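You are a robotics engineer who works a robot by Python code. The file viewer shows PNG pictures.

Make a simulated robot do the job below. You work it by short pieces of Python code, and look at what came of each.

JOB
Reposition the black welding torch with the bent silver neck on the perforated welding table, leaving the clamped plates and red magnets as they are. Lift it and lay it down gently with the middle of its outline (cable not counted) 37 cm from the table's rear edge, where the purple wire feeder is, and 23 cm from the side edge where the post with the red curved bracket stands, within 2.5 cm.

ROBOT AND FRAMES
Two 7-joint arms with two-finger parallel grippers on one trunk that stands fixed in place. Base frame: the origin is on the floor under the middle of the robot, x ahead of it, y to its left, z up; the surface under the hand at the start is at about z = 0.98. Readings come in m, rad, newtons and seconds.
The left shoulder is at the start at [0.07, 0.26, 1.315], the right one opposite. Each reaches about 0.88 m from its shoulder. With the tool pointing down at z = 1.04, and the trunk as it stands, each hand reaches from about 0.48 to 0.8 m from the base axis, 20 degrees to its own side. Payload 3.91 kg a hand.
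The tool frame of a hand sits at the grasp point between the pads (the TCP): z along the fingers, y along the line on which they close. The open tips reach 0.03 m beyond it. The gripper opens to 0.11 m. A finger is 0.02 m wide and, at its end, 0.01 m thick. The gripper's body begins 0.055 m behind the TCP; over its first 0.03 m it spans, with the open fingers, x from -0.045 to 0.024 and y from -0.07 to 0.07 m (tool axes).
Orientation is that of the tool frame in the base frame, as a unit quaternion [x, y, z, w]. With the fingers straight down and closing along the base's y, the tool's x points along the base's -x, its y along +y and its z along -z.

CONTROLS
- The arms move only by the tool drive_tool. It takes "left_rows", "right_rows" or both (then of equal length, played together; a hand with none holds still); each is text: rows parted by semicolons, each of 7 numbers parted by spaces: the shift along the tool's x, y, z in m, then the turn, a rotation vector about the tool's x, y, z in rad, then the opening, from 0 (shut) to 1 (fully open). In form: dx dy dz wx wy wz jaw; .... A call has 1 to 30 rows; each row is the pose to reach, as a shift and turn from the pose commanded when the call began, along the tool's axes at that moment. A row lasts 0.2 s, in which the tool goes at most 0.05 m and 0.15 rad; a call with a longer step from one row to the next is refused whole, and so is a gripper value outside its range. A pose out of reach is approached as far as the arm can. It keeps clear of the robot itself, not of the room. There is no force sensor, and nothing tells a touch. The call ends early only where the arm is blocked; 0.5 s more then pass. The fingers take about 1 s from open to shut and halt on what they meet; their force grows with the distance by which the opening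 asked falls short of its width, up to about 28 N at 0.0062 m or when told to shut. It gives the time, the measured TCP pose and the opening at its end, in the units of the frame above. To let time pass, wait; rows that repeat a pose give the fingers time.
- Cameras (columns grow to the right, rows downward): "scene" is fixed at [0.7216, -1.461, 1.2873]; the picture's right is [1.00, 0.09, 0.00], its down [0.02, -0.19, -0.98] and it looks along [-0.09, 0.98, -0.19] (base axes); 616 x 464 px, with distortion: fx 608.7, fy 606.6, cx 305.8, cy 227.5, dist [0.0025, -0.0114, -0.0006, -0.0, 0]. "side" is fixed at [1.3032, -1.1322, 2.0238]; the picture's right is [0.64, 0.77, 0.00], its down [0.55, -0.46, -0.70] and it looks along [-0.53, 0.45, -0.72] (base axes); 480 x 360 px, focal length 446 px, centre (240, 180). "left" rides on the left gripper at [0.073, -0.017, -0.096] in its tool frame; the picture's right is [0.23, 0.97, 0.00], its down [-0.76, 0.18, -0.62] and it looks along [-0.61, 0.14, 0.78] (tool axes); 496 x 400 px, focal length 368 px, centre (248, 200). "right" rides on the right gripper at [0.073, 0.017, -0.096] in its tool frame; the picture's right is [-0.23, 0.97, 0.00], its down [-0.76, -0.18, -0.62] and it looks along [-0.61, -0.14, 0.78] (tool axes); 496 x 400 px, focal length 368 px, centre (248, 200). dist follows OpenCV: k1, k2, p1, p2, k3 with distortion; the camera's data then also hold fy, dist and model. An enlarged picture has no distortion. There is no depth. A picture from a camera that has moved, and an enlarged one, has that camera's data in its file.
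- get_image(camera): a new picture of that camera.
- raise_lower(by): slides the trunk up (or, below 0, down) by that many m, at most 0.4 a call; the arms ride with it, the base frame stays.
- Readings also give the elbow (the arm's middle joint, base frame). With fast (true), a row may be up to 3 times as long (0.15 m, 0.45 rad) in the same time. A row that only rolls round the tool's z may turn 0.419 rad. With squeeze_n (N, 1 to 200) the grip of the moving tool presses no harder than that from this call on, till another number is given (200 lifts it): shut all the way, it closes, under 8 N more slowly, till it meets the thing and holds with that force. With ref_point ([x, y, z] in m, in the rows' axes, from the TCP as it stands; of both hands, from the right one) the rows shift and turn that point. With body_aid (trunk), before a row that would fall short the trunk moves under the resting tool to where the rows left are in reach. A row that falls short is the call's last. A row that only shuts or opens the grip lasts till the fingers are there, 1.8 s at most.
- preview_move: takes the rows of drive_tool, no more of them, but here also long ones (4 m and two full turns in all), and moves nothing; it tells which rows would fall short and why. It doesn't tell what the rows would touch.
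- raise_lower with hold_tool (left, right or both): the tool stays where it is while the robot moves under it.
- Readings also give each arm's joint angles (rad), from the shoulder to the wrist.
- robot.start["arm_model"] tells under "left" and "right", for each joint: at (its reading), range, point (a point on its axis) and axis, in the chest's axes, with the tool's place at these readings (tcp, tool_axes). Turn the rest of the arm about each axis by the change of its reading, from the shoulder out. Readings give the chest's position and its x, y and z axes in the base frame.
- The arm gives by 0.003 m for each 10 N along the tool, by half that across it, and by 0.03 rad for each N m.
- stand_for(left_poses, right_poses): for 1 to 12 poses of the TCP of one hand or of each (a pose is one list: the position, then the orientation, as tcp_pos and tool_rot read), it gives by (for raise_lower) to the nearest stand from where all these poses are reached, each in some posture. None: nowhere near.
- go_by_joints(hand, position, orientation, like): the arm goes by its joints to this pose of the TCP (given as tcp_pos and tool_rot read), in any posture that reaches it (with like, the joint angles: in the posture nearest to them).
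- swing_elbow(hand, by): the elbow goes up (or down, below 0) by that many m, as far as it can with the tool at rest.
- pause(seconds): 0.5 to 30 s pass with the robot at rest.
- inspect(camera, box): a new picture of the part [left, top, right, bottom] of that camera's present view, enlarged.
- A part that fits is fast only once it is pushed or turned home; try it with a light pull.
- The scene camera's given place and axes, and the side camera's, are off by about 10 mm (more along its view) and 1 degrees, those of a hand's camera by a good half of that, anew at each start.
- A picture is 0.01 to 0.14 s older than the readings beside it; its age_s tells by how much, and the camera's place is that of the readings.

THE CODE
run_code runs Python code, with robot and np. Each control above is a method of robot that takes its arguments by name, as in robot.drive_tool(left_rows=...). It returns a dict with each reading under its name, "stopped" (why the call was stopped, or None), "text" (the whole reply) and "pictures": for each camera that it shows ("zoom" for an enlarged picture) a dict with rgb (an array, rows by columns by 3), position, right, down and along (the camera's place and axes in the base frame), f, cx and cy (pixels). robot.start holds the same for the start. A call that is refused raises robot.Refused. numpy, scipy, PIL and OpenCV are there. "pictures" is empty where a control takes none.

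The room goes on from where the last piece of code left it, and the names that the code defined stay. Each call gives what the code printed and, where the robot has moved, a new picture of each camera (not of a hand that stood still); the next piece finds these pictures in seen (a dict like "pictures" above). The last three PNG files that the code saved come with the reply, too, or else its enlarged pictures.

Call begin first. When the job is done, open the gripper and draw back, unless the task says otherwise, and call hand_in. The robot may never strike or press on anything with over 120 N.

Request:
begin()

```text
The code runs in /workdir/runs/start0.
time: 0.0
left_tcp_pos: [0.3804, -0.0707, 1.2871]
left_tool_rot: [0.0, 1.0, 0.0, 0.0]
left_width: 0.1101
left_joint angles: [2.58, -0.169, -1.988, 1.765, -0.709, 0.85, -2.601]
left_elbow: [0.2766, 0.1684, 1.6192]
right_tcp_pos: [0.3445, -0.4298, 1.238]
right_tool_rot: [0.0, 1.0, 0.0, 0.0]
right_width: 0.1097
right_joint angles: [-0.155, 2.218, 0.358, 2.307, -1.204, 0.557, 2.585]
right_elbow: [0.1367, -0.558, 1.5457]
trunk travel left (down, up): [-0.825, 0.115]
chest position: [0.0, -0.0011, 1.3175]
chest axes: [[1.0, 0.0, -0.0001], [0.0, 1.0, 0.0003], [0.0001, -0.0003, 1.0]]
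at 0 s; pictures: scene, right, left, side
```

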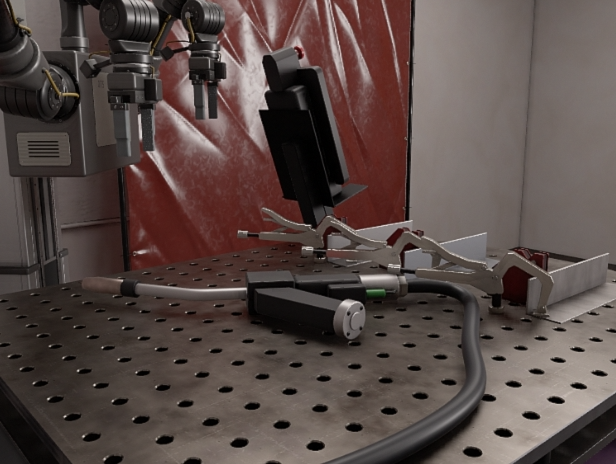

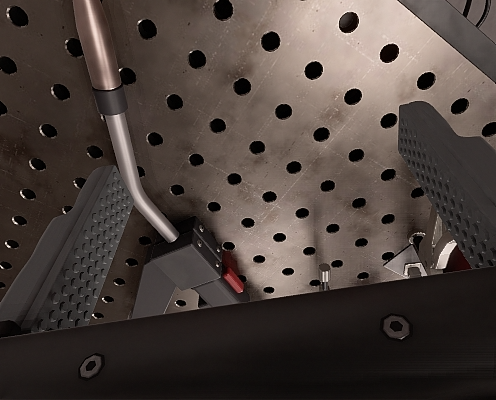

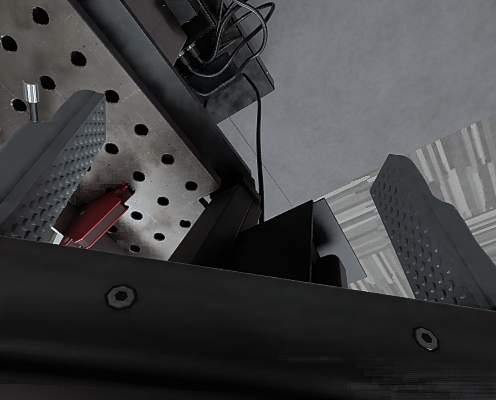

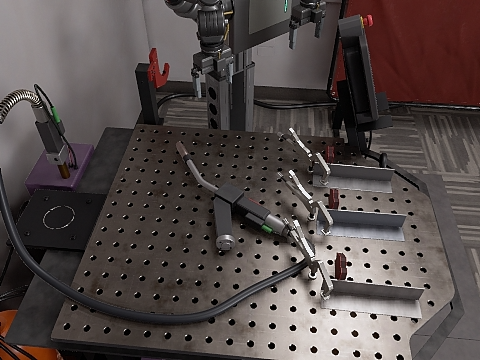

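```python
import numpy as np, cv2
from PIL import Image
print(robot.start.keys())
for k,v in robot.start['pictures'].items():
    print(k,{a:(b if a!='rgb' else b.shape) for a,b in v.items()})
print(robot.start['arm_model'])
r=robot.inspect(camera='side',box=[0,40,240,220]); Image.fromarray(r['pictures']['zoom']['rgb']).save('a.png'); print(r['text'], r['pictures']['zoom']['rgb'].shape)
r=robot.inspect(camera='side',box=[150,120,350,300]); Image.fromarray(r['pictures']['zoom']['rgb']).save('b.png')
r=robot.inspect(camera='side',box=[0,0,480,360]); Image.fromarray(r['pictures']['zoom']['rgb']).save('c.png')
```

```text
dict_keys(['stopped', 'text', 'time', 'left_tcp_pos', 'left_tool_rot', 'left_width', 'left_joint angles', 'left_elbow', 'right_tcp_pos', 'right_tool_rot', 'right_width', 'right_joint angles', 'right_elbow', 'trunk travel left (down, up)', 'chest position', 'chest axes', 'pictures', 'arm_model'])
scene {'position': array([ 0.7216, -1.461 ,  1.2873]), 'right': array([0.9958, 0.0919, 0.    ]), 'down': array([ 0.0171, -0.1857, -0.9824]), 'along': array([-0.0903,  0.9783, -0.1865]), 'f': 608.7, 'cx': 305.8, 'cy': 227.5, 'fy': 606.6, 'dist': array([ 0.0025, -0.0114, -0.0006, -0.    ,  0.    ]), 'model': 'radial', 'age_s': 0.092, 'rgb': (464, 616, 3)}
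right {'position': array([ 0.2708, -0.4135,  1.333 ]), 'right': array([2.285e-01, 9.735e-01, 9.000e-04]), 'down': array([ 0.7619, -0.1794,  0.6224]), 'along': array([ 0.6061, -0.1415, -0.7827]), 'f': 368.0, 'cx': 248.0, 'cy': 200.0, 'age_s': 0.05, 'rgb': (400, 496, 3)}
left {'position': array([ 0.3087, -0.0857,  1.3837]), 'right': array([-2.267e-01,  9.739e-01,  7.000e-04]), 'down': array([0.7618, 0.1769, 0.6231]), 'along': array([ 0.6067,  0.1419, -0.7821]), 'f': 368.0, 'cx': 248.0, 'cy': 200.0, 'age_s': 0.035, 'rgb': (400, 496, 3)}
side {'position': array([ 1.3032, -1.1322,  2.0238]), 'right': array([0.6422, 0.7665, 0.    ]), 'down': array([ 0.5509, -0.4615, -0.6953]), 'along': array([-0.533 ,  0.4465, -0.7187]), 'f': 446.3, 'cx': 240.0, 'cy': 180.0, 'age_s': 0.069, 'rgb': (360, 480, 3)}
{'left': {'at': [2.57872, -0.17017, -1.98828, 1.76435, -0.70878, 0.84998, -2.60141], 'range': [[-1.15192, 2.96706], [-0.40143, 2.56563], [-2.56563, 2.56563], [0.03491, 2.51327], [-1.46608, 1.46608], [-2.00713, 2.00713], [-3.00197, 3.00197]], 'point': [[0.0698, 0.1881, -0.003], [0.0698, 0.2605, -0.003], [0.1295, 0.2413, 0.0917], [0.2769, 0.1686, 0.3017], [0.3303, -0.0396, 0.2088], [0.3802, -0.0696, 0.1576], [0.3802, -0.0696, 0.1026]], 'axis': [[0.0, -1.0, 0.0003], [-0.8458, 0.0001, 0.5335], [-0.5258, 0.1691, -0.8336], [0.8098, 0.3996, -0.4297], [-0.5661, 0.3393, -0.7513], [0.5142, 0.8576, -0.0002], [0.0, 0.0002, 1.0]], 'slides': [False, False, False, False, False, False, False], 'tcp': [0.3802, -0.0696, -0.0324], 'tool_axes': [[-1.0, -0.0001, 0.0], [-0.0001, 1.0, -0.0002], [0.0, -0.0002, -1.0]]}, 'right': {'at': [-0.15586, 2.21831, 0.35797, 2.30767, -1.2048, 0.55746, 2.58448], 'range': [[-1.15192, 2.96706], [-0.40143, 2.56563], [-2.56563, 2.56563], [0.03491, 2.51327], [-1.46608, 1.46608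], [-2.00713, 2.00713], [-3.00197, 3.00197]], 'point': [[0.0698, -0.1875, -0.0029], [0.0698, -0.2598, -0.0029], [0.0805, -0.3503, 0.0648], [0.1353, -0.555, 0.2267], [0.3095, -0.4083, 0.1727], [0.3443, -0.43, 0.1069], [0.3444, -0.43, 0.0519]], 'axis': [[0.0, -1.0, 0.0003], [-0.9879, 0.0, 0.1552], [0.0936, -0.7975, 0.596], [-0.2303, 0.5651, 0.7922], [0.7201, -0.4486, 0.5293], [0.5287, 0.8488, 0.0], [0.0002, -0.0002, -1.0]], 'slides': [False, False, False, False, False, False, False], 'tcp': [0.3444, -0.43, -0.0831], 'tool_axes': [[-1.0, 0.0001, -0.0002], [0.0001, 1.0, -0.0002], [0.0002, -0.0002, -1.0]]}}
2.00 times; it has an f, cx and cy of its own (360, 480, 3)
at 0 s; pictures: a.png, b.png, c.png
```

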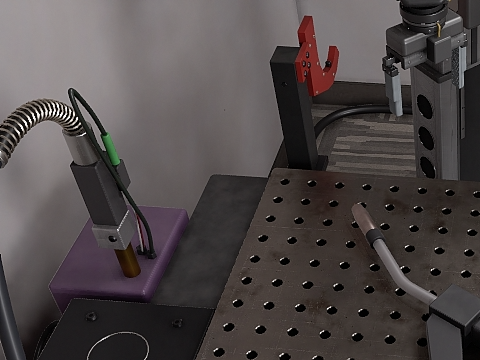

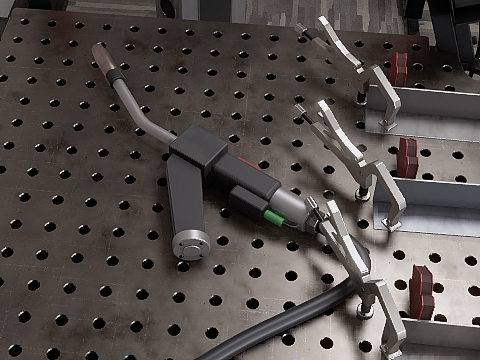

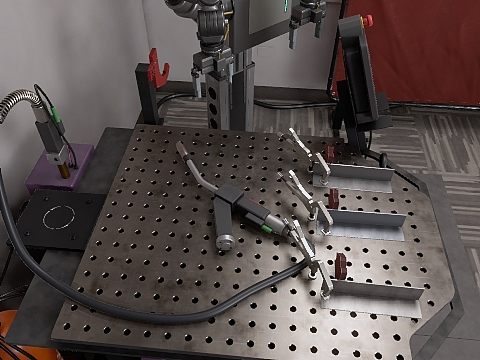

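```python
def ray(p,u,v):
    fy=p.get('fy',p['f'])
    d=np.array(p['along'])+np.array(p['right'])*(u-p['cx'])/p['f']+np.array(p['down'])*(v-p['cy'])/fy
    return np.array(p['position']),d/np.linalg.norm(d)
def bp(p,u,v,z=0.98):
    o,d=ray(p,u,v); return o+d*(z-o[2])/d[2]
def proj(p,X):
    d=np.array(X)-np.array(p['position']); z=d@p['along']
    return np.stack([p['cx']+p['f']*(d@p['right'])/z, p['cy']+p.get('fy',p['f'])*(d@p['down'])/z],-1)
def tri(rays):
    A=np.zeros((3,3));b=np.zeros(3)
    for o,d in rays:
        M=np.eye(3)-np.outer(d,d);A+=M;b+=M@o
    X=np.linalg.solve(A,b)
    return X,[np.linalg.norm(np.cross(X-o,d)) for o,d in rays]
np.set_printoptions(precision=4,suppress=True)
S=robot.start['pictures']
for n,uv in dict(c1=(136,124),c2=(50,339),top=(340,138),nozz=(180,143),fl=(225,243),back=(288,232),body=(230,195)).items():
    print(n,bp(S['side'],*uv), bp(S['side'],*uv,z=1.0))
def ortho(p,z=0.98,x0=0,x1=1.3,y0=-1.35,y1=0.3,s=600):
    # image: up = +x, left = +y
    H=int((x1-x0)*s);W=int((y1-y0)*s)
    xs=x1-(np.arange(H)+.5)/s; ys=y1-(np.arange(W)+.5)/s
    X=np.stack(list(np.meshgrid(xs,ys,indexing='ij'))+[np.full((H,W),z)],-1)
    uv=proj(p,X).astype(np.float32)
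    dep=(X-p['position'])@p['along']
    uv[dep<0.01]=-10
    return cv2.remap(p['rgb'],uv[...,0],uv[...,1],cv2.INTER_CUBIC)
def grid(im,x0,x1,y0,y1,s,step=0.1):
    im=im.copy()
    for x in np.arange(np.ceil(x0/step)*step,x1,step):
        r=int((x1-x)*s); cv2.line(im,(0,r),(10,r),(0,255,0),1); cv2.putText(im,'%.2f'%x,(12,r+4),0,0.4,(0,255,0),1)
        for y in np.arange(np.ceil(y0/step)*step,y1,step):
            cv2.drawMarker(im,(int((y1-y)*s),r),(0,255,0),cv2.MARKER_CROSS,5,1)
    for y in np.arange(np.ceil(y0/step)*step,y1,step):
        c=int((y1-y)*s); cv2.putText(im,'%.2f'%y,(c-15,12),0,0.4,(0,255,0),1)
    return im
b=(-0.1,1.3,-1.35,0.3,600)
Image.fromarray(grid(ortho(S['side'],0.98,*b),*b)).save('a.png')
r=robot.inspect(camera='scene',box=[60,200,460,400]); Image.fromarray(r['pictures']['zoom']['rgb']).save('b.png')
r=robot.inspect(camera='scene',box=[330,220,560,400]); Image.fromarray(r['pictures']['zoom']['rgb']).save('c.png')
```

```text
c1 [ 0.0605 -0.5937  0.98  ] [ 0.0843 -0.604   1.    ]
c2 [ 0.6442 -1.18    0.98  ] [ 0.6568 -1.1791  1.    ]
top [ 0.5986 -0.075   0.98  ] [ 0.6121 -0.0952  1.    ]
nozz [ 0.2532 -0.5295  0.98  ] [ 0.2733 -0.541   1.    ]
fl [ 0.6939 -0.6778  0.98  ] [ 0.7056 -0.6865  1.    ]
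back [ 0.7814 -0.512   0.98  ] [ 0.7914 -0.5239  1.    ]
body [ 0.5593 -0.5501  0.98  ] [ 0.5735 -0.5613  1.    ]
at 0 s; pictures: a.png, b.png, c.png
```

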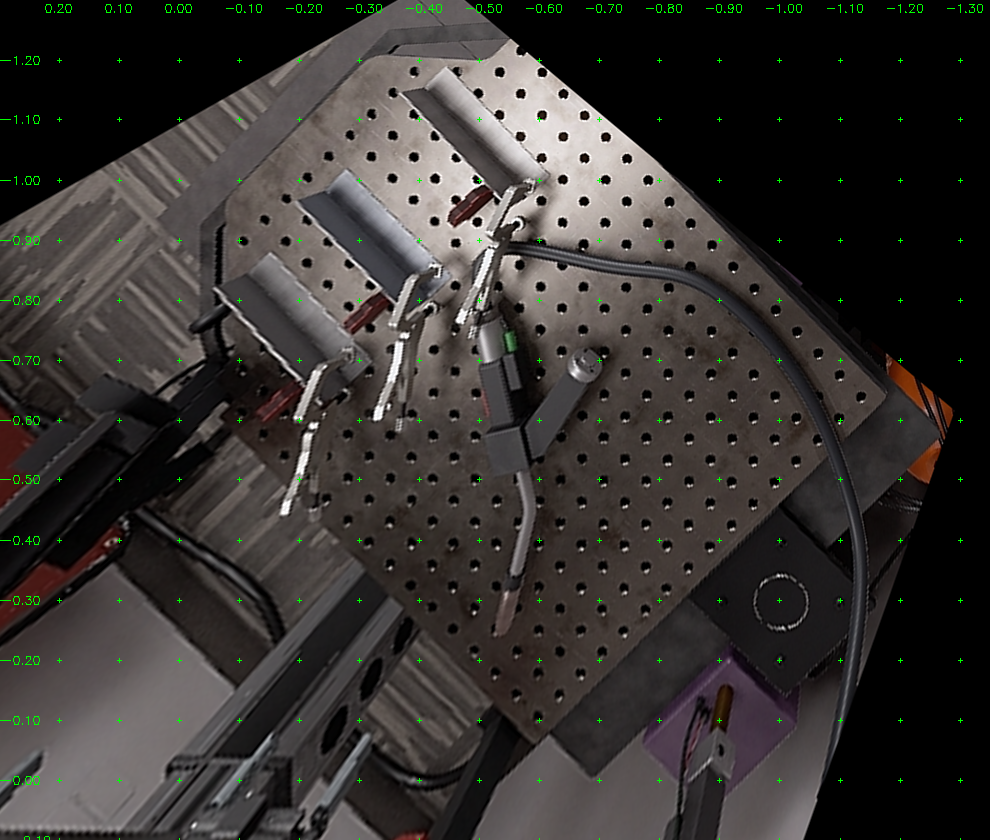

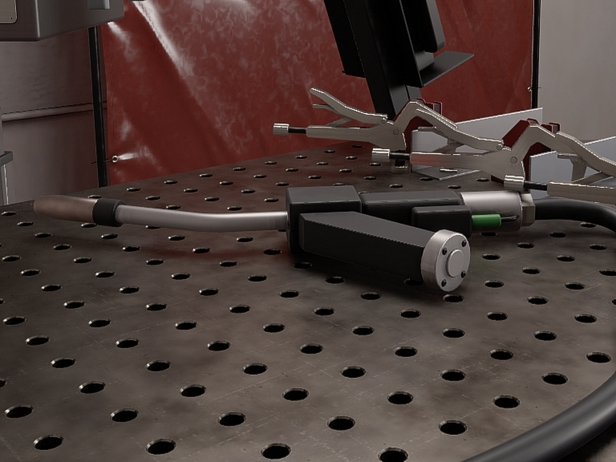

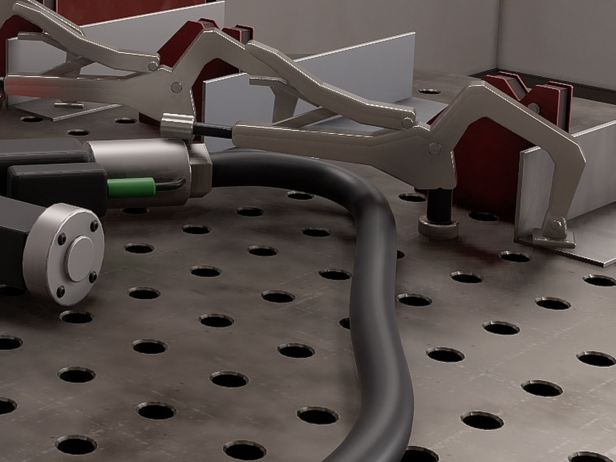

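```python
from scipy.spatial.transform import Rotation as R, Slerp
state={'last':robot.start}
def cur(h='right'):
    r=state['last']; return np.array(r[h+'_tcp_pos']),R.from_quat(r[h+'_tool_rot'])
cmd={'right':(np.array([0.3445,-0.4298,1.238]),R.from_quat([0,1,0,0])),'left':(np.array([0.3804,-0.0707,1.2871]),R.from_quat([0,1,0,0]))}
def mkrows(p0,R0,way,jaw,step=0.04,astep=0.12):
    rows=[];pa,Ra=p0,R0
    for p1,R1 in way:
        p1=np.array(p1,float)
        n=max(1,int(np.ceil(max(np.linalg.norm(p1-pa)/step,(Ra.inv()*R1).magnitude()/astep))))
        rv=(Ra.inv()*R1).as_rotvec()
        for i in range(1,n+1):
            t=i/n;p=pa+(p1-pa)*t;Rt=Ra*R.from_rotvec(rv*t)
            rows.append(list(R0.inv().apply(p-p0))+list((R0.inv()*Rt).as_rotvec())+[jaw])
        pa,Ra=p1,R1
    return rows
def fmt(rows): return '; '.join(' '.join('%.5f'%x for x in r) for r in rows)
def prev(way,jaw=1,h='right'):
    p0,R0=cmd[h]
    rows=mkrows(p0,R0,way,jaw,0.05,0.15)
    r=robot.preview_move(**{h+'_rows':fmt(rows[:30])}); print(len(rows),r['text']); return r
def move(way,jaw,h='right',step=0.04,astep=0.12,**kw):
    p0,R0=cmd[h]
    rows=mkrows(p0,R0,way,jaw,step,astep)
    assert len(rows)<=30,len(rows)
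    r=robot.drive_tool(**{h+'_rows':fmt(rows)},**kw)
    state['last']=r
    p,Rm=cur(h)
    e=np.linalg.norm(p-way[-1][0]);ea=(Rm.inv()*way[-1][1]).magnitude()
    if r['stopped'] or e>0.01 or ea>0.06:
        print('!!',r['text']); cmd[h]=(p,Rm)
    else: cmd[h]=(np.array(way[-1][0],float),way[-1][1])
    print('t',r['time'],'pos',p,'err %.4f %.4f'%(e,ea),'w',r[h+'_width'],'q',r[h+'_joint angles'],'elb',r[h+'_elbow'],'chest',r['chest position'])
    return r
DOWN=R.from_quat([0,1,0,0])
def ori(yaw=0,pitch=0,roll=0):
    # yaw about base z (deg); pitch about tool y; roll about tool x
    return R.from_euler('z',yaw,degrees=True)*DOWN*R.from_euler('y',pitch,degrees=True)*R.from_euler('x',roll,degrees=True)
CAMP=np.array([0.073,0.017,-0.096]);CAMA=np.array([-0.61,-0.14,0.78])
for pt in (20,30,38):
    Rt=ori(0,pt); print(pt,Rt.apply(CAMA),Rt.apply([0,0,1]),Rt.apply(CAMP))
prev([([0.40,-0.52,1.33],ori(0,20))])
prev([([0.40,-0.52,1.33],ori(0,35))])
```

```text
20 [ 0.3064 -0.14   -0.9416] [-0.342   0.     -0.9397] [-0.0358  0.017   0.1152]
30 [ 0.1383 -0.14   -0.9805] [-0.5    0.    -0.866] [-0.0152  0.017   0.1196]
38 [ 0.0005 -0.14   -0.9902] [-0.6157  0.     -0.788 ] [0.0016 0.017  0.1206]
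3 right hand would fall short: row 3 (row 3: joint 2, 5 at its end (1 is at the shoulder); short by 0.021 m and 0.052 rad; another posture of the arm reaches the last pose; with body_aid the robot looks for a place from which the rows are in reach)
5 right hand would fall short: row 4, 5 (row 4: joint 2, 5 at its end (1 is at the shoulder); short by 0.024 m and 0.105 rad; another posture of the arm reaches the last pose; with body_aid the robot looks for a place from which the rows are in reach)
at 0 s; pictures: scene, side
```

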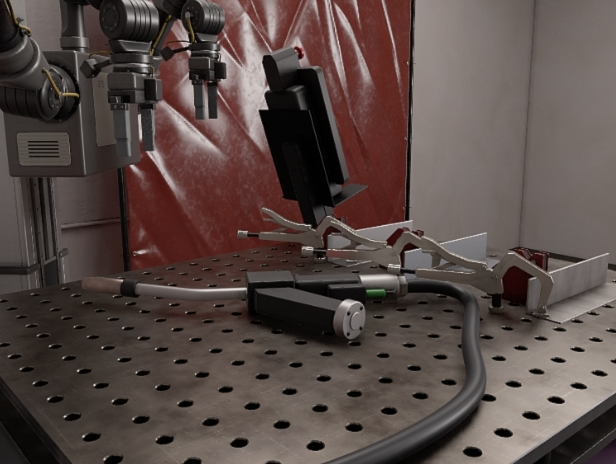

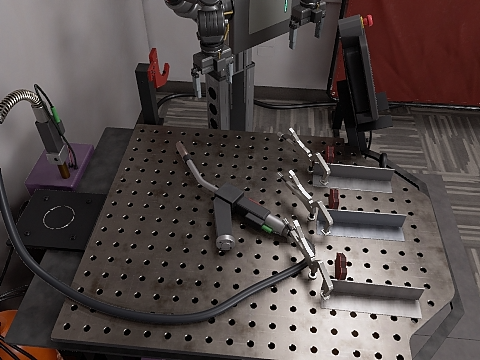

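```python
r=robot.raise_lower(by=0.10); state['last']=r; print(r['text'])
cmd['right']=(cur('right')[0],DOWN); cmd['left']=(cur('left')[0],DOWN)
prev([([0.40,-0.52,1.35],ori(0,15))])
prev([([0.45,-0.52,1.35],ori(0,20))])
prev([([0.35,-0.55,1.35],ori(0,0))])
prev([([0.35,-0.55,1.35],ori(0,0)),([0.60,-0.55,1.15],ori(0,0)),([0.60,-0.55,1.02],ori(0,0))])
print(robot.stand_for(right_poses=[[0.62,-0.54,1.01,0,1,0,0],[0.62,-0.54,1.10,0,1,0,0],[0.55,-0.46,1.01,0,1,0,0]]))
```

```text
time: 1.8
left_tcp_pos: [0.382, -0.071, 1.3891]
left_tool_rot: [0.0, 1.0, 0.001, -0.001]
left_width: 0.1101
left_joint angles: [2.581, -0.168, -1.986, 1.759, -0.714, 0.857, -2.608]
left_elbow: [0.2745, 0.1713, 1.7207]
right_tcp_pos: [0.3462, -0.4295, 1.3384]
right_tool_rot: [0.0, 1.0, 0.0, 0.0]
right_width: 0.1097
right_joint angles: [-0.152, 2.222, 0.361, 2.304, -1.208, 0.565, 2.583]
right_elbow: [0.135, -0.5529, 1.642]
trunk travel left (down, up): [-0.925, 0.015]
chest position: [0.0012, -0.0011, 1.4164]
chest axes: [[1.0, 0.0, -0.0007], [0.0, 1.0, 0.0006], [0.0007, -0.0006, 1.0]]
3 every row is in reach
3 every row is in reach
3 every row is in reach
13 right hand would fall short: row 11, 12, 13 (row 11: joint 1, 2 at its end (1 is at the shoulder); short by 0.03 m and 0.0 rad; another posture of the arm reaches the last pose; with body_aid the robot looks for a place from which the rows are in reach)
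{'stopped': None, 'text': 'by: -0.1', 'by': -0.1, 'pictures': {}}
at 2 s; pictures: scene, right, left, side
```

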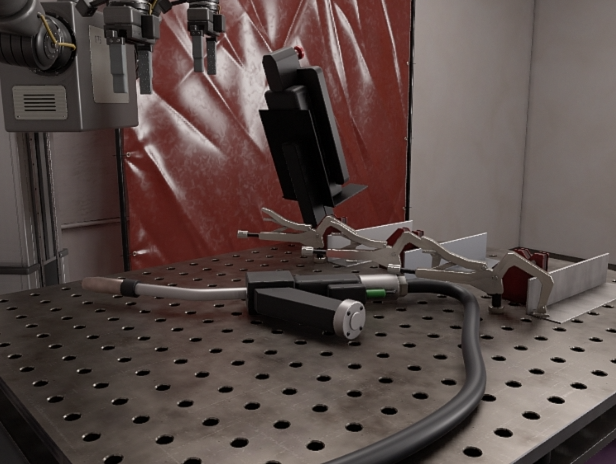

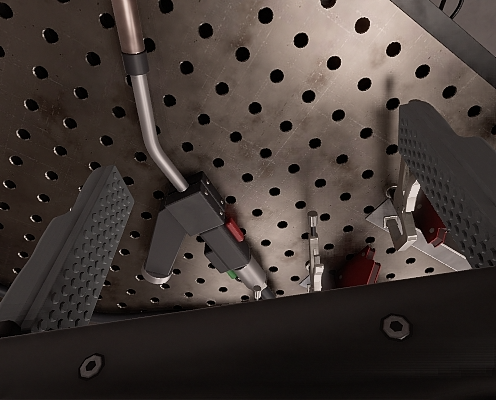

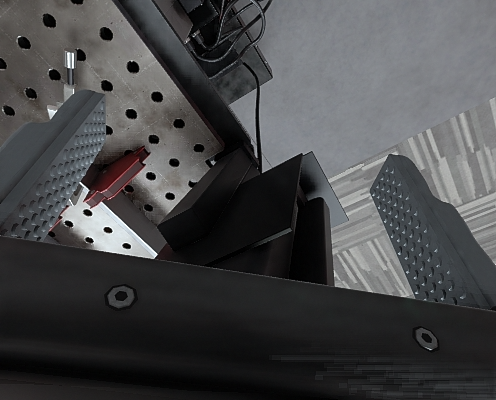

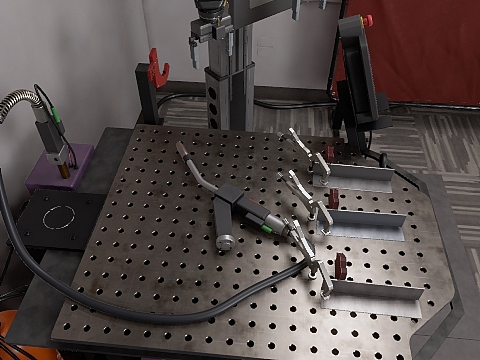

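```python
views={'v0':S['right'],'v1':seen['right']}
move([([0.45,-0.55,1.37],ori(0,22))],1)
views['v2']=robot.get_image(camera='right')['pictures']['right']
b=(0.0,1.0,-1.0,0.0,900)
Image.fromarray(grid(ortho(views['v2'],0.98,*b),*b)).save('a.png')
```

```text
!! time: 3.5
left_tcp_pos: [0.379, -0.0696, 1.3905]
left_tool_rot: [0.0, 1.0, 0.0, 0.0]
left_width: 0.1101
left_joint angles: [2.58, -0.169, -1.986, 1.763, -0.714, 0.852, -2.604]
left_elbow: [0.2751, 0.1688, 1.7197]
right_tcp_pos: [0.4345, -0.5381, 1.3657]
right_tool_rot: [0.001, 0.986, 0.0, -0.167]
right_width: 0.1097
right_joint angles: [-0.63, 2.566, 0.141, 1.403, -1.44, 0.976, 1.705]
right_elbow: [0.2839, -0.46, 1.6551]
right hand out of reach, approached as far as the arm can: row 5 (row 5: joint 2, 5 at its end (1 is at the shoulder); short by 0.018 m and 0.052 rad)
right joints allow a turn about the tool's z of: [1.222, -4.712]
trunk travel left (down, up): [-0.925, 0.015]
chest position: [-0.0018, -0.0001, 1.4178]
chest axes: [[1.0, -0.0001, 0.0016], [0.0001, 1.0, 0.0002], [-0.0016, -0.0002, 1.0]]
t 3.5 pos [ 0.4345 -0.5381  1.3657] err 0.0200 0.0485 w 0.1097 q [-0.63, 2.566, 0.141, 1.403, -1.44, 0.976, 1.705] elb [0.2839, -0.46, 1.6551] chest [-0.0018, -0.0001, 1.4178]
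at 3 s; pictures: scene, right, left, side, a.png
```

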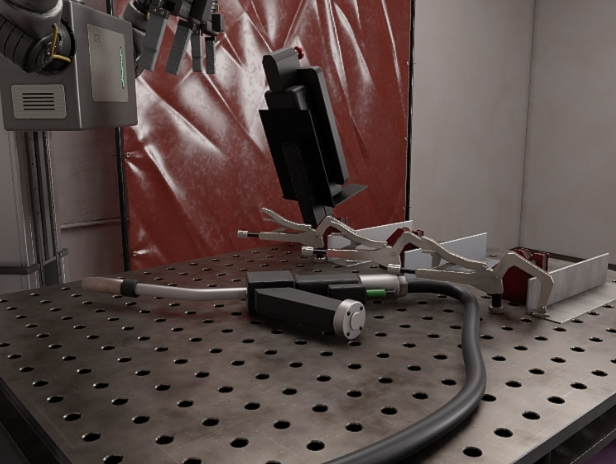

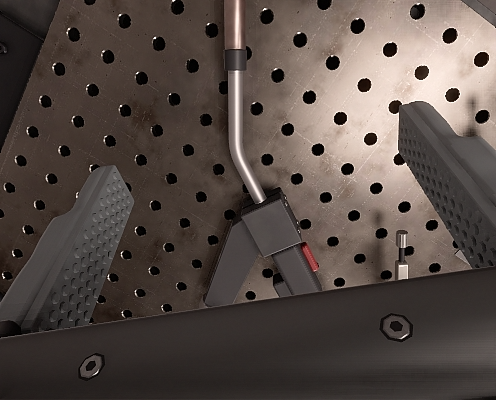

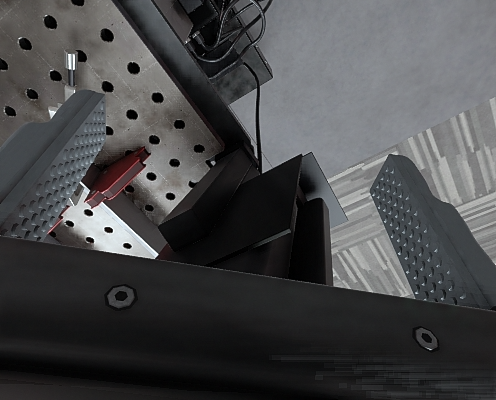

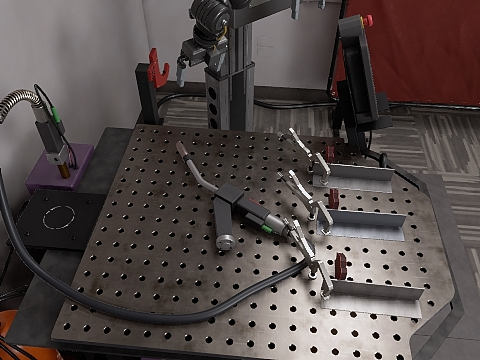

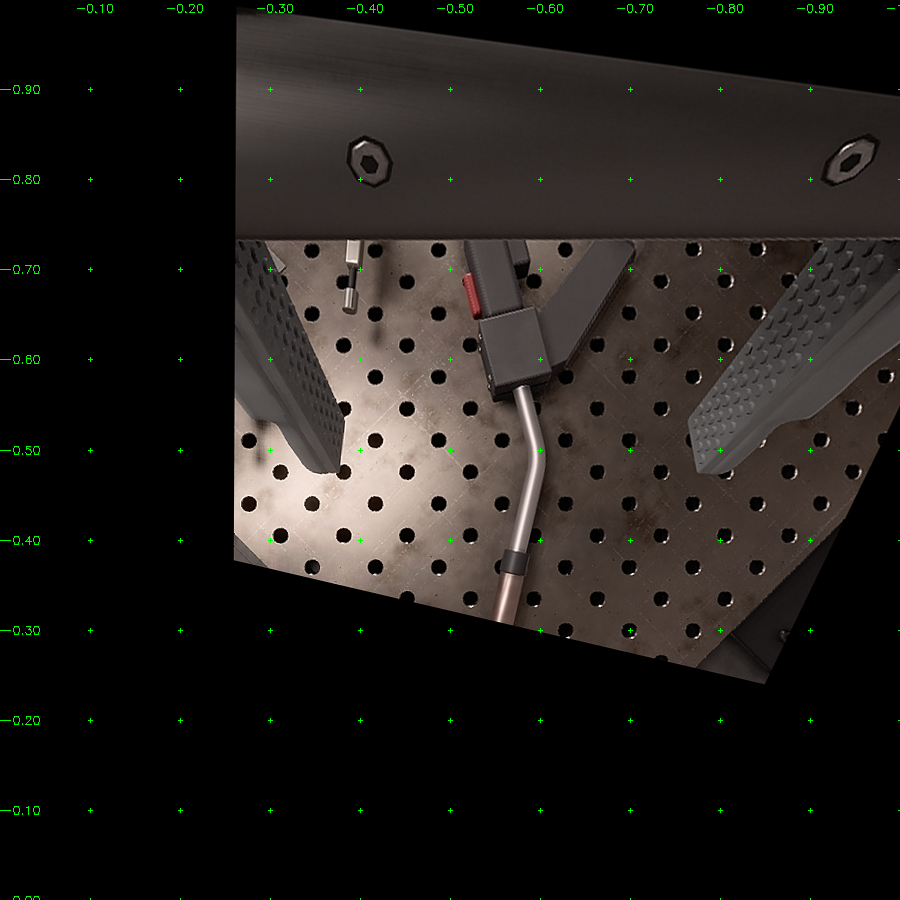

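```python
way=[([0.55,-0.58,1.33],ori(0,8))]
r=prev(way)
if 'every row' in r['text']:
    move(way,1)
    views['v3']=robot.get_image(camera='right')['pictures']['right']
    b=(0.3,1.1,-1.0,-0.2,1100)
    Image.fromarray(grid(ortho(views['v3'],0.98,*b),*b)).save('a.png')
```

```text
3 right hand would fall short: row 2, 3 (row 2: joint 2, 5 at its end (1 is at the shoulder); short by 0.012 m and 0.017 rad; another posture of the arm reaches the last pose; with body_aid the robot looks for a place from which the rows are in reach)
at 3 s; pictures: scene, side
```

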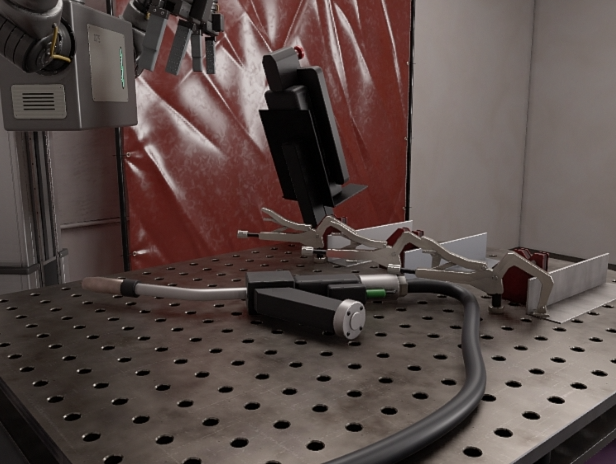

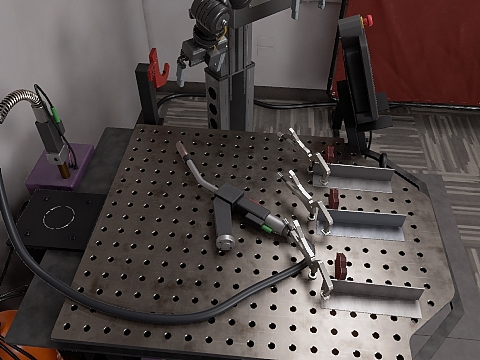

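```python
from scipy.optimize import least_squares
AM=robot.start['arm_model']['right']
q0=np.array(AM['at']);rng=np.array(AM['range']);PT=np.array(AM['point']);AX=np.array(AM['axis']);AX/=np.linalg.norm(AX,axis=1)[:,None]
T0=np.array(AM['tcp']);R0m=np.array(AM['tool_axes']).T
def fk(q,cz=1.3175):
    Rm=np.eye(3);t=np.zeros(3);pts=[]
    for i in range(7):
        pts.append(Rm@PT[i]+t)
        Ri=R.from_rotvec(AX[i]*(q[i]-q0[i])).as_matrix()
        t=Rm@(PT[i]-Ri@PT[i])+t; Rm=Rm@Ri
    off=np.array([0,-0.001,cz+0.003])
    return Rm@T0+t+off,Rm@R0m,np.array(pts)+off
print(fk(state['last']['right_joint angles'],1.4178)[0])
def ik(p,Rt,cz,qi,w=0.01):
    mid=rng.mean(1);half=(rng[:,1]-rng[:,0])/2
    def f(q):
        a,b,_=fk(q,cz)
        return np.r_[(a-p)*10,R.from_matrix(b@Rt.as_matrix().T).as_rotvec()*3,w*((q-mid)/half)**3]
    s=least_squares(f,np.clip(qi,rng[:,0]+1e-3,rng[:,1]-1e-3),bounds=(rng[:,0],rng[:,1]))
    return s.x,np.linalg.norm(f(s.x)[:6])
rs=np.random.RandomState(0)
def sols(p,Rt,cz,n=14):
    out=[]
    for i in range(n):
        q,e=ik(np.array(p),Rt,cz,rs.uniform(rng[:,0],rng[:,1]),0.03)
        if e<0.01 and all(np.abs(q-o).max()>0.3 for o in out): out.append(q)
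    for q in out: print(np.round(q,2),'margin %.2f'%np.min(np.minimum(q-rng[:,0],rng[:,1]-q)),'elb',fk(q,cz)[2][3])
    return out
for cz in (1.32,1.2):
    print('grasp',cz); sols([0.62,-0.55,1.01],ori(12),cz)
print('view'); sols([0.55,-0.58,1.33],ori(0,8),1.4178)
```

```text
[ 0.4366 -0.5379  1.3657]
grasp 1.32
[1.77 0.36 2.57 0.9  0.71 0.75 2.99] margin 0.00 elb [ 0.4158 -0.4106  1.3646]
[ 0.87  0.38  0.29  1.01  0.03 -1.94 -0.72] margin 0.07 elb [ 0.3543 -0.4107  1.1183]
[ 1.64  0.61 -2.28  0.62 -1.19  0.57  1.46] margin 0.28 elb [ 0.3942 -0.4581  1.3216]
[ 1.6   0.37  2.15  0.52  1.27  0.52 -2.75] margin 0.20 elb [ 0.4128 -0.4234  1.3118]
grasp 1.2
[2.03 0.35 2.57 1.01 0.64 0.93 2.91] margin 0.00 elb [ 0.3945 -0.4053  1.3337]
[-1.15  2.57  0.44  0.86 -1.06  0.83  1.67] margin 0.00 elb [ 0.3777 -0.4558  1.3065]
[ 1.91  0.58 -2.52  0.71 -1.27  0.75  1.47] margin 0.05 elb [ 0.3862 -0.4524  1.2857]
view
[2.3  0.36 2.57 1.16 0.34 1.19 2.8 ] margin 0.00 elb [ 0.3456 -0.4109  1.6314]
at 3 s; pictures: none, as the robot has not moved
```

```python
def ikm(p,Rt,cz,qi):
    def f(q):
        a,b,_=fk(q,cz)
        m=np.minimum(q-rng[:,0],rng[:,1]-q)
        return np.r_[(a-p)*100,R.from_matrix(b@Rt.as_matrix().T).as_rotvec()*30,0.3*np.exp(-m/0.2)]
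    s=least_squares(f,np.clip(qi,rng[:,0]+1e-3,rng[:,1]-1e-3),bounds=(rng[:,0],rng[:,1]),max_nfev=150)
    return s.x,np.linalg.norm(f(s.x)[:6])
def marg(q): return np.min(np.minimum(q-rng[:,0],rng[:,1]-q))
seeds={'A':[1.64,0.61,-2.28,0.62,-1.19,0.57,1.46],'B':[1.6,0.37,2.15,0.52,1.27,0.52,-2.75],'C':[-1.15,2.5,0.44,0.86,-1.06,0.83,1.67],'D':[1.6,1.0,-1.6,1.2,-1.0,0,1.0]}
for cz in (1.40,1.32,1.24):
  for p,Rt in (([0.62,-0.55,1.01],ori(12)),([0.55,-0.46,1.06],ori(12)),([0.55,-0.58,1.30],ori(0,8))):
    for k,s in seeds.items():
        q,e=ikm(np.array(p),Rt,cz,np.array(s))
        print(cz,p,k,np.round(q,2),'e %.2f m %.2f'%(e,marg(q)),np.round(fk(q,cz)[2][3],2))
```

```text
1.4 [0.62, -0.55, 1.01] A [ 1.43  0.52 -2.33  0.4  -1.04  0.68  1.49] e 0.01 m 0.23 [ 0.4  -0.43  1.33]
1.4 [0.62, -0.55, 1.01] B [ 1.42  0.45  2.45  0.35  1.07  0.68 -2.83] e 0.06 m 0.12 [ 0.39 -0.44  1.33]
1.4 [0.62, -0.55, 1.01] C [-1.15  2.57 -0.02  1.37 -0.19  0.46  2.29] e 8.29 m 0.00 [ 0.37 -0.47  1.5 ]
1.4 [0.62, -0.55, 1.01] D [ 1.43  0.52 -2.33  0.4  -1.04  0.68  1.49] e 0.01 m 0.23 [ 0.4  -0.43  1.33]
1.4 [0.55, -0.46, 1.06] A [ 1.72  0.83 -2.16  1.41 -1.11  0.17  1.95] e 0.00 m 0.36 [ 0.34 -0.52  1.42]
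1.4 [0.55, -0.46, 1.06] B [ 1.49 -0.1   1.7   1.32  1.41 -0.04 -3.  ] e 0.04 m 0.00 [ 0.45 -0.25  1.36]
1.4 [0.55, -0.46, 1.06] C [-1.15  2.57  0.22  1.52 -0.46  0.39  2.29] e 0.24 m 0.00 [ 0.38 -0.46  1.5 ]
1.4 [0.55, -0.46, 1.06] D [ 1.72  0.83 -2.16  1.41 -1.11  0.17  1.95] e 0.00 m 0.36 [ 0.34 -0.52  1.42]
1.4 [0.55, -0.58, 1.3] A [ 2.19  0.71 -2.57  0.99 -1.47  0.68  1.63] e 2.58 m 0.00 [ 0.33 -0.49  1.55]
1.4 [0.55, -0.58, 1.3] B [ 2.12  0.38  2.24  0.9   1.25  1.07 -2.79] e 0.00 m 0.21 [ 0.37 -0.42  1.56]
1.4 [0.55, -0.58, 1.3] C [-0.99  2.57  0.33  0.83 -1.44  0.94  1.5 ] e 0.46 m 0.00 [ 0.36 -0.46  1.55]
1.4 [0.55, -0.58, 1.3] D [ 2.19  0.71 -2.57  0.99 -1.47  0.68  1.63] e 2.58 m 0.00 [ 0.33 -0.49  1.55]
1.32 [0.62, -0.55, 1.01] A [ 1.64  0.61 -2.28  0.62 -1.19  0.57  1.46] e 0.00 m 0.27 [ 0.39 -0.46  1.32]
1.32 [0.62, -0.55, 1.01] B [ 1.6   0.37  2.16  0.54  1.26  0.53 -2.76] e 0.00 m 0.21 [ 0.41 -0.42  1.31]
1.32 [0.62, -0.55, 1.01] C [-1.15  2.57  0.08  1.2  -0.34  0.66  2.2 ] e 3.18 m 0.00 [ 0.37 -0.46  1.42]
1.32 [0.62, -0.55, 1.01] D [ 1.64  0.61 -2.28  0.62 -1.19  0.57  1.46] e 0.00 m 0.27 [ 0.39 -0.46  1.32]
1.32 [0.55, -0.46, 1.06] A [ 1.94  0.83 -2.25  1.48 -1.19  0.28  1.98] e 0.00 m 0.28 [ 0.33 -0.52  1.4 ]
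1.32 [0.55, -0.46, 1.06] B [ 1.65 -0.1   1.71  1.34  1.47  0.13 -3.  ] e 1.24 m 0.00 [ 0.45 -0.25  1.35]
1.32 [0.55, -0.46, 1.06] C [-1.04  2.44  0.48  1.54 -0.86  0.41  2.13] e 0.01 m 0.11 [ 0.34 -0.5   1.45]
1.32 [0.55, -0.46, 1.06] D [ 1.94  0.83 -2.25  1.48 -1.19  0.28  1.98] e 0.00 m 0.28 [ 0.33 -0.52  1.4 ]
1.32 [0.55, -0.58, 1.3] A [ 2.36  0.72 -2.57  1.09 -1.47  0.65  1.7 ] e 6.39 m 0.00 [ 0.3  -0.5   1.51]
1.32 [0.55, -0.58, 1.3] B [ 2.28  0.46  2.49  0.82  1.11  1.42 -2.81] e 0.03 m 0.08 [ 0.34 -0.44  1.52]
1.32 [0.55, -0.58, 1.3] C [-0.8   2.57  0.28  0.93 -1.47  0.94  1.52] e 3.28 m 0.00 [ 0.32 -0.46  1.52]
1.32 [0.55, -0.58, 1.3] D [ 2.36  0.72 -2.57  1.09 -1.47  0.65  1.7 ] e 6.39 m 0.00 [ 0.3  -0.5   1.51]
1.24 [0.62, -0.55, 1.01] A [ 1.81  0.61 -2.37  0.68 -1.29  0.64  1.44] e 0.01 m 0.18 [ 0.39 -0.46  1.3 ]
1.24 [0.62, -0.55, 1.01] B [ 1.78  0.34  2.16  0.67  1.29  0.64 -2.82] e 0.01 m 0.17 [ 0.41 -0.41  1.29]
1.24 [0.62, -0.55, 1.01] C [-1.15  2.57  0.29  0.99 -0.76  0.82  1.9 ] e 0.24 m 0.00 [ 0.38 -0.46  1.34]
1.24 [0.62, -0.55, 1.01] D [ 1.81  0.61 -2.37  0.68 -1.29  0.64  1.44] e 0.01 m 0.18 [ 0.39 -0.46  1.3 ]
1.24 [0.55, -0.46, 1.06] A [ 2.14  0.79 -2.34  1.49 -1.26  0.41  1.97] e 0.00 m 0.20 [ 0.32 -0.51  1.37]
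1.24 [0.55, -0.46, 1.06] B [ 1.85 -0.08  1.78  1.35  1.47  0.34 -3.  ] e 1.64 m 0.00 [ 0.44 -0.26  1.34]
1.24 [0.55, -0.46, 1.06] C [-0.92  2.4   0.62  1.52 -1.11  0.48  2.03] e 0.00 m 0.16 [ 0.32 -0.5   1.4 ]
1.24 [0.55, -0.46, 1.06] D [ 2.14  0.79 -2.34  1.49 -1.26  0.41  1.97] e 0.00 m 0.20 [ 0.32 -0.51  1.37]
1.24 [0.55, -0.58, 1.3] A [ 2.49  0.7  -2.57  1.13 -1.47  0.66  1.73] e 10.39 m 0.00 [ 0.27 -0.49  1.46]
1.24 [0.55, -0.58, 1.3] B [ 2.43  0.43  2.57  0.84  0.84  1.58 -3.  ] e 1.32 m 0.00 [ 0.31 -0.43  1.48]
1.24 [0.55, -0.58, 1.3] C [-0.63  2.57  0.25  1.01 -1.47  0.94  1.54] e 6.95 m 0.00 [ 0.28 -0.46  1.48]
1.24 [0.55, -0.58, 1.3] D [ 2.49  0.7  -2.57  1.13 -1.47  0.66  1.73] e 10.39 m 0.00 [ 0.27 -0.49  1.46]
at 3 s; pictures: none, as the robot has not moved
```

```python
def holes(p,z=0.98,b=(0.0,1.3,-1.3,0.0,1000),show=None):
    im=ortho(p,z,*b); g=cv2.cvtColor(im,cv2.COLOR_RGB2GRAY).astype(np.float32)
    bg=cv2.medianBlur(g.astype(np.uint8),41).astype(np.float32)
    m=((g<0.55*bg)&(bg>22)).astype(np.uint8)
    n,lab,st,ce=cv2.connectedComponentsWithStats(m)
    out=[]
    for i in range(1,n):
        x,y,w,h,a=st[i]
        if 110<a<300 and 11<=w<=21 and 11<=h<=21 and a>0.62*w*h:
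            out.append([b[1]-(ce[i][1]+.5)/b[4],b[3]-(ce[i][0]+.5)/b[4],z])
    return np.array(out)
for k in views:
    H=holes(views[k]); print(k,len(H))
    # nearest-neighbour spacing and angle
    D=H[:,None,:2]-H[None,:,:2];d=np.linalg.norm(D,axis=-1);ii=(d>0.04)&(d<0.06)
    print(' spacing',d[ii].mean(),'ang',np.degrees(np.arctan2(D[ii][:,1],D[ii][:,0])%(np.pi/2)).mean())
    a=np.radians(45);U=H[:,0]*np.cos(a)+H[:,1]*np.sin(a);V=H[:,0]*np.sin(a)-H[:,1]*np.cos(a)
    print(' phase',np.angle(np.exp(2j*np.pi*U/0.05).mean())/2/np.pi*0.05,np.angle(np.exp(2j*np.pi*V/0.05).mean())/2/np.pi*0.05)
for k in ('side',):
    H=holes(S[k]); print(k,len(H))
    D=H[:,None,:2]-H[None,:,:2];d=np.linalg.norm(D,axis=-1);ii=(d>0.04)&(d<0.06)
    print(' spacing',d[ii].mean(),'ang',np.degrees(np.arctan2(D[ii][:,1],D[ii][:,0])%(np.pi/2)).mean())
    a=np.radians(45);U=H[:,0]*np.cos(a)+H[:,1]*np.sin(a);V=H[:,0]*np.sin(a)-H[:,1]*np.cos(a)
    print(' phase',np.angle(np.exp(2j*np.pi*U/0.05).mean())/2/np.pi*0.05,np.angle(np.exp(2j*np.pi*V/0.05).mean())/2/np.pi*0.05)
b=(0.0,1.0,-1.0,0.0,900)
Image.fromarray(grid(ortho(views['v1'],0.98,*b),*b)).save('a.png')
Image.fromarray(grid(ortho(views['v0'],0.98,*b),*b)).save('b.png')
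```

```text
v0 59
 spacing 0.04959204982450735 ang 45.18316402070304
 phase 0.01610508151483718 0.004080729781520521
v1 93
 spacing 0.049767771710598534 ang 44.68651090915063
 phase 0.016001927295450843 0.004804330981132542
v2 81
 spacing 0.049790592965437 ang 45.07473680546537
 phase 0.01677594464503222 0.005877090969389321
side 205
 spacing 0.05030889733318792 ang 44.50302458483911
 phase 0.005782647170857888 0.00507227602350829
at 3 s; pictures: a.png, b.png
```

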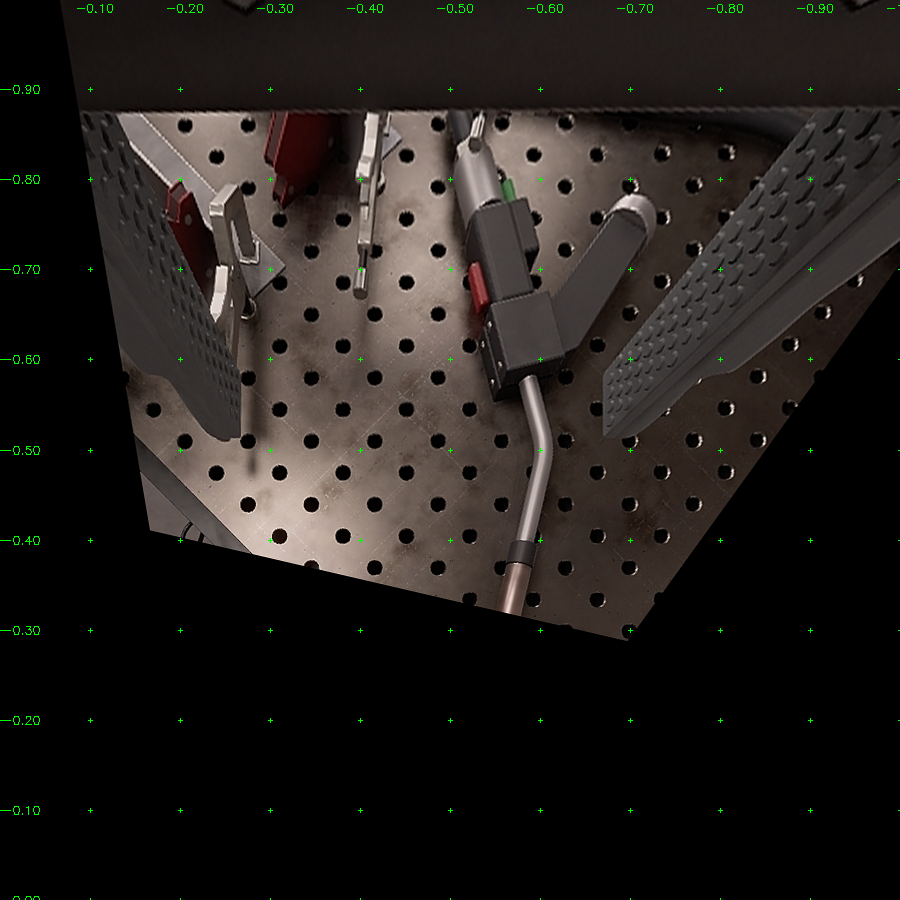

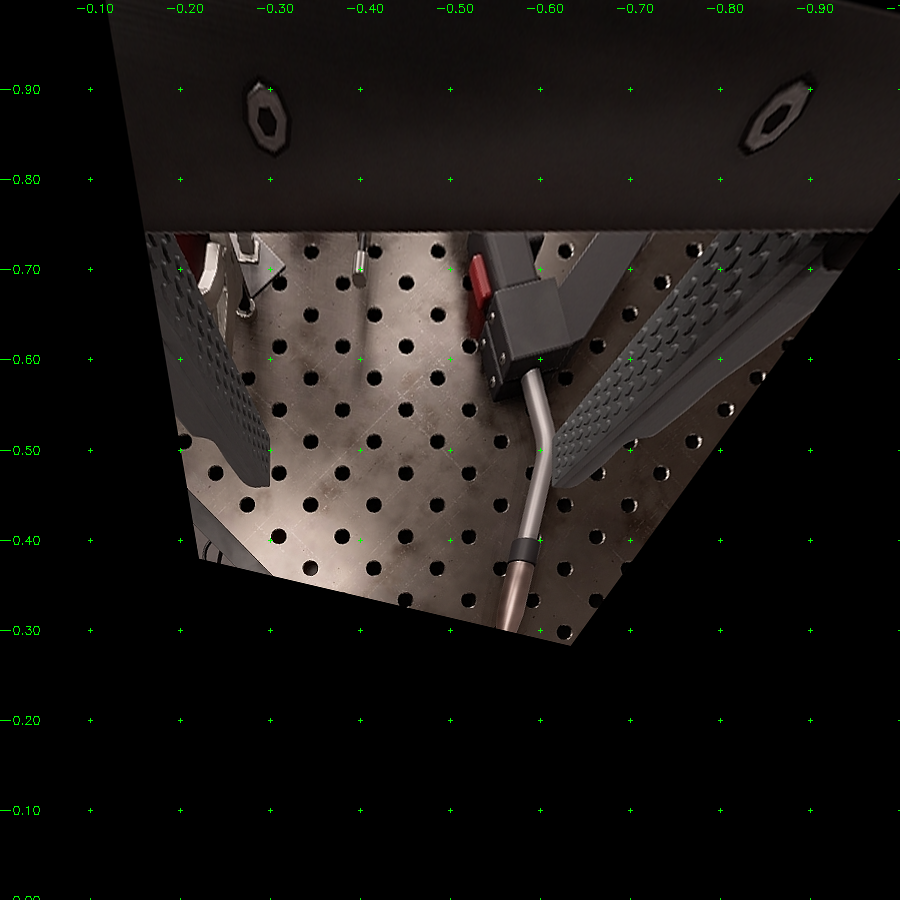

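```python
cz=1.4178
for p,Rt in (([0.45,-0.50,1.28],ori(0,0)),([0.50,-0.52,1.27],ori(0,0)),([0.50,-0.55,1.25],ori(0,0)),([0.55,-0.55,1.22],ori(0,0)),([0.55,-0.55,1.28],ori(0,-10)),([0.45,-0.55,1.30],ori(0,-10))):
    q,e=ikm(np.array(p),Rt,cz,np.array(seeds['A']))
    print(p,np.round(q,2),'e %.2f m %.2f'%(e,marg(q)),np.round(fk(q,cz)[2][3],2))
qa=np.array(state['last']['right_joint angles'])
qb,e=ikm(np.array([0.45,-0.50,1.28]),ori(0,0),cz,np.array(seeds['A']))
for t in np.linspace(0,1,11):
    a,b_,pts=fk(qa+(qb-qa)*t,cz); print(round(t,1),a,b_[:,2],pts[3])
```

```text
[0.45, -0.5, 1.28] [ 2.46  1.03 -2.46  1.81 -1.4   0.38  2.2 ] e 0.01 m 0.07 [ 0.22 -0.57  1.57]
[0.5, -0.52, 1.27] [ 2.31  0.94 -2.42  1.56 -1.36  0.41  2.05] e 0.01 m 0.11 [ 0.26 -0.55  1.56]
[0.5, -0.55, 1.25] [ 2.26  0.98 -2.42  1.47 -1.36  0.39  1.95] e 0.01 m 0.11 [ 0.26 -0.56  1.55]
[0.55, -0.55, 1.22] [ 2.07  0.86 -2.36  1.23 -1.3   0.43  1.87] e 0.00 m 0.17 [ 0.31 -0.53  1.52]
[0.55, -0.55, 1.28] [ 2.26  0.97 -2.34  1.4  -1.29  0.33  1.94] e 0.00 m 0.18 [ 0.26 -0.56  1.55]
[0.45, -0.55, 1.3] [ 2.6   1.19 -2.47  1.78 -1.43  0.27  2.05] e 0.01 m 0.03 [ 0.17 -0.6   1.54]
0.0 [ 0.4366 -0.5379  1.3657] [-0.333   0.0012 -0.9429] [ 0.283  -0.4631  1.6583]
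0.1 [ 0.3543 -0.6239  1.3945] [-0.2096  0.0552 -0.9762] [ 0.1873 -0.5156  1.6736]
0.2 [ 0.274  -0.6719  1.3695] [-0.1067  0.1573 -0.9818] [ 0.1014 -0.5604  1.6489]
0.3 [ 0.2243 -0.6815  1.307 ] [-0.0266  0.2894 -0.9568] [ 0.042  -0.5959  1.5942]
0.4 [ 0.2164 -0.6587  1.2341] [ 0.0167  0.4233 -0.9058] [ 0.0186 -0.6212  1.5259]
0.5 [ 0.2446 -0.6142  1.1752] [ 0.0118  0.5273 -0.8496] [ 0.0321 -0.6359  1.4628]
0.6 [ 0.293  -0.5617  1.1441] [-0.0349  0.5728 -0.8189] [ 0.0744 -0.6404  1.4215]
0.7 [ 0.3457 -0.515   1.1426] [-0.093   0.5409 -0.836 ] [ 0.1311 -0.6354  1.4125]
0.8 [ 0.3928 -0.4854  1.1667] [-0.121   0.426  -0.8966] [ 0.1848 -0.622   1.4386]
0.9 [ 0.4293 -0.48    1.2128] [-0.0893  0.238  -0.9671] [ 0.2192 -0.6014  1.4943]
1.0 [ 0.45 -0.5   1.28] [ 0.0001  0.     -1.    ] [ 0.2221 -0.5746  1.5677]
at 3 s; pictures: none, as the robot has not moved
```

```python
# height of the red bracket: ray through its top against the vertical of the post
o,d=ray(S['side'],153,48); base=bp(S['side'],152,124); print('post base',base)
t=((base[:2]-o[:2])@d[:2])/(d[:2]@d[:2]); print('top',o+t*d)
qb,e=ikm(np.array([0.50,-0.52,1.27]),ori(0,0),cz,np.array(seeds['A']))
try:
    r=robot.go_by_joints(hand='right',position=[0.50,-0.52,1.27],orientation=[0,1,0,0],like=[float(x) for x in qb])
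    state['last']=r; print(r['text']); cmd['right']=(np.array([0.50,-0.52,1.27]),DOWN)
    views['v3']=robot.get_image(camera='right')['pictures']['right']
except robot.Refused as ex: print('refused',ex)
```

```text
post base [ 0.0986 -0.5482  0.98  ]
top [ 0.1201 -0.5075  1.2846]
time: 10.7
left_tcp_pos: [0.381, -0.0696, 1.3911]
left_tool_rot: [0.0, 1.0, 0.0, 0.0]
left_width: 0.1101
left_joint angles: [2.578, -0.169, -1.986, 1.763, -0.712, 0.852, -2.602]
left_elbow: [0.2751, 0.1688, 1.7197]
right_tcp_pos: [0.4995, -0.52, 1.2692]
right_tool_rot: [-0.001, 1.0, 0.002, 0.002]
right_width: 0.1097
right_joint angles: [2.314, 0.942, -2.429, 1.56, -1.353, 0.412, 2.051]
right_elbow: [0.2631, -0.5542, 1.5625]
trunk travel left (down, up): [-0.925, 0.015]
chest position: [0.0009, -0.0005, 1.4198]
chest axes: [[1.0, 0.0, -0.0002], [0.0, 1.0, 0.0004], [0.0002, -0.0004, 1.0]]
at 11 s; pictures: scene, right, side
```

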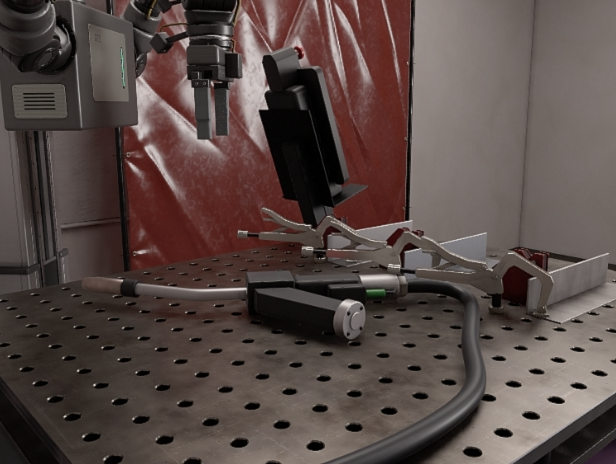

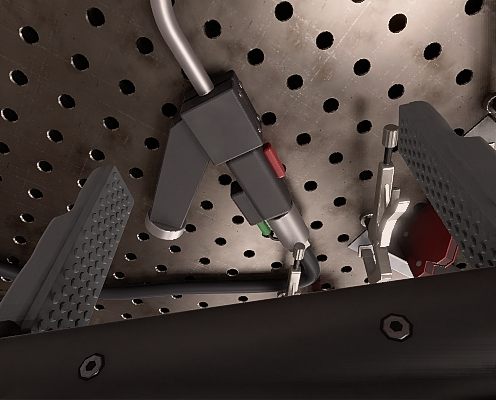

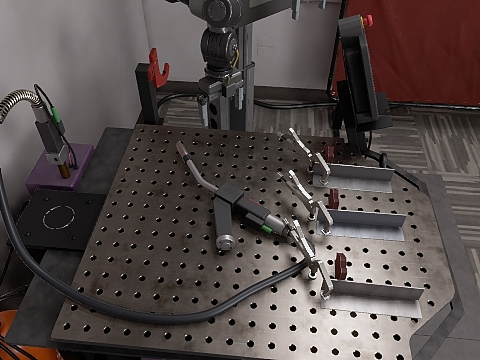

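```python
def snap(name,cam='right'):
    p=robot.get_image(camera=cam)['pictures'][cam]; p=dict(p)
    views[name]=p; return p
way=[([0.63,-0.56,1.20],ori(0,0))]
r=prev(way)
if 'every row' in r['text']:
    move(way,1); snap('v4')
    Image.fromarray(cv2.resize(views['v4']['rgb'],None,fx=2,fy=2,interpolation=cv2.INTER_CUBIC)).save('a.png')
    z=robot.inspect(camera='right',box=[200,100,420,290])['pictures']['zoom']; Image.fromarray(z['rgb']).save('b.png'); views['v4z']=z
z=robot.inspect(camera='scene',box=[350,245,470,335])['pictures']['zoom']; Image.fromarray(z['rgb']).save('c.png'); views['sz1']=z
```

```text
4 every row is in reach
t 13.1 pos [ 0.631  -0.5598  1.2002] err 0.0010 0.0028 w 0.1097 q [1.765, 0.496, -2.58, 0.438, -1.281, 0.894, 1.559] elb [0.4102, -0.4251, 1.4537] chest [-0.0008, -0.0011, 1.415]
at 13 s; pictures: scene, right, side, a.png, b.png, c.png
```

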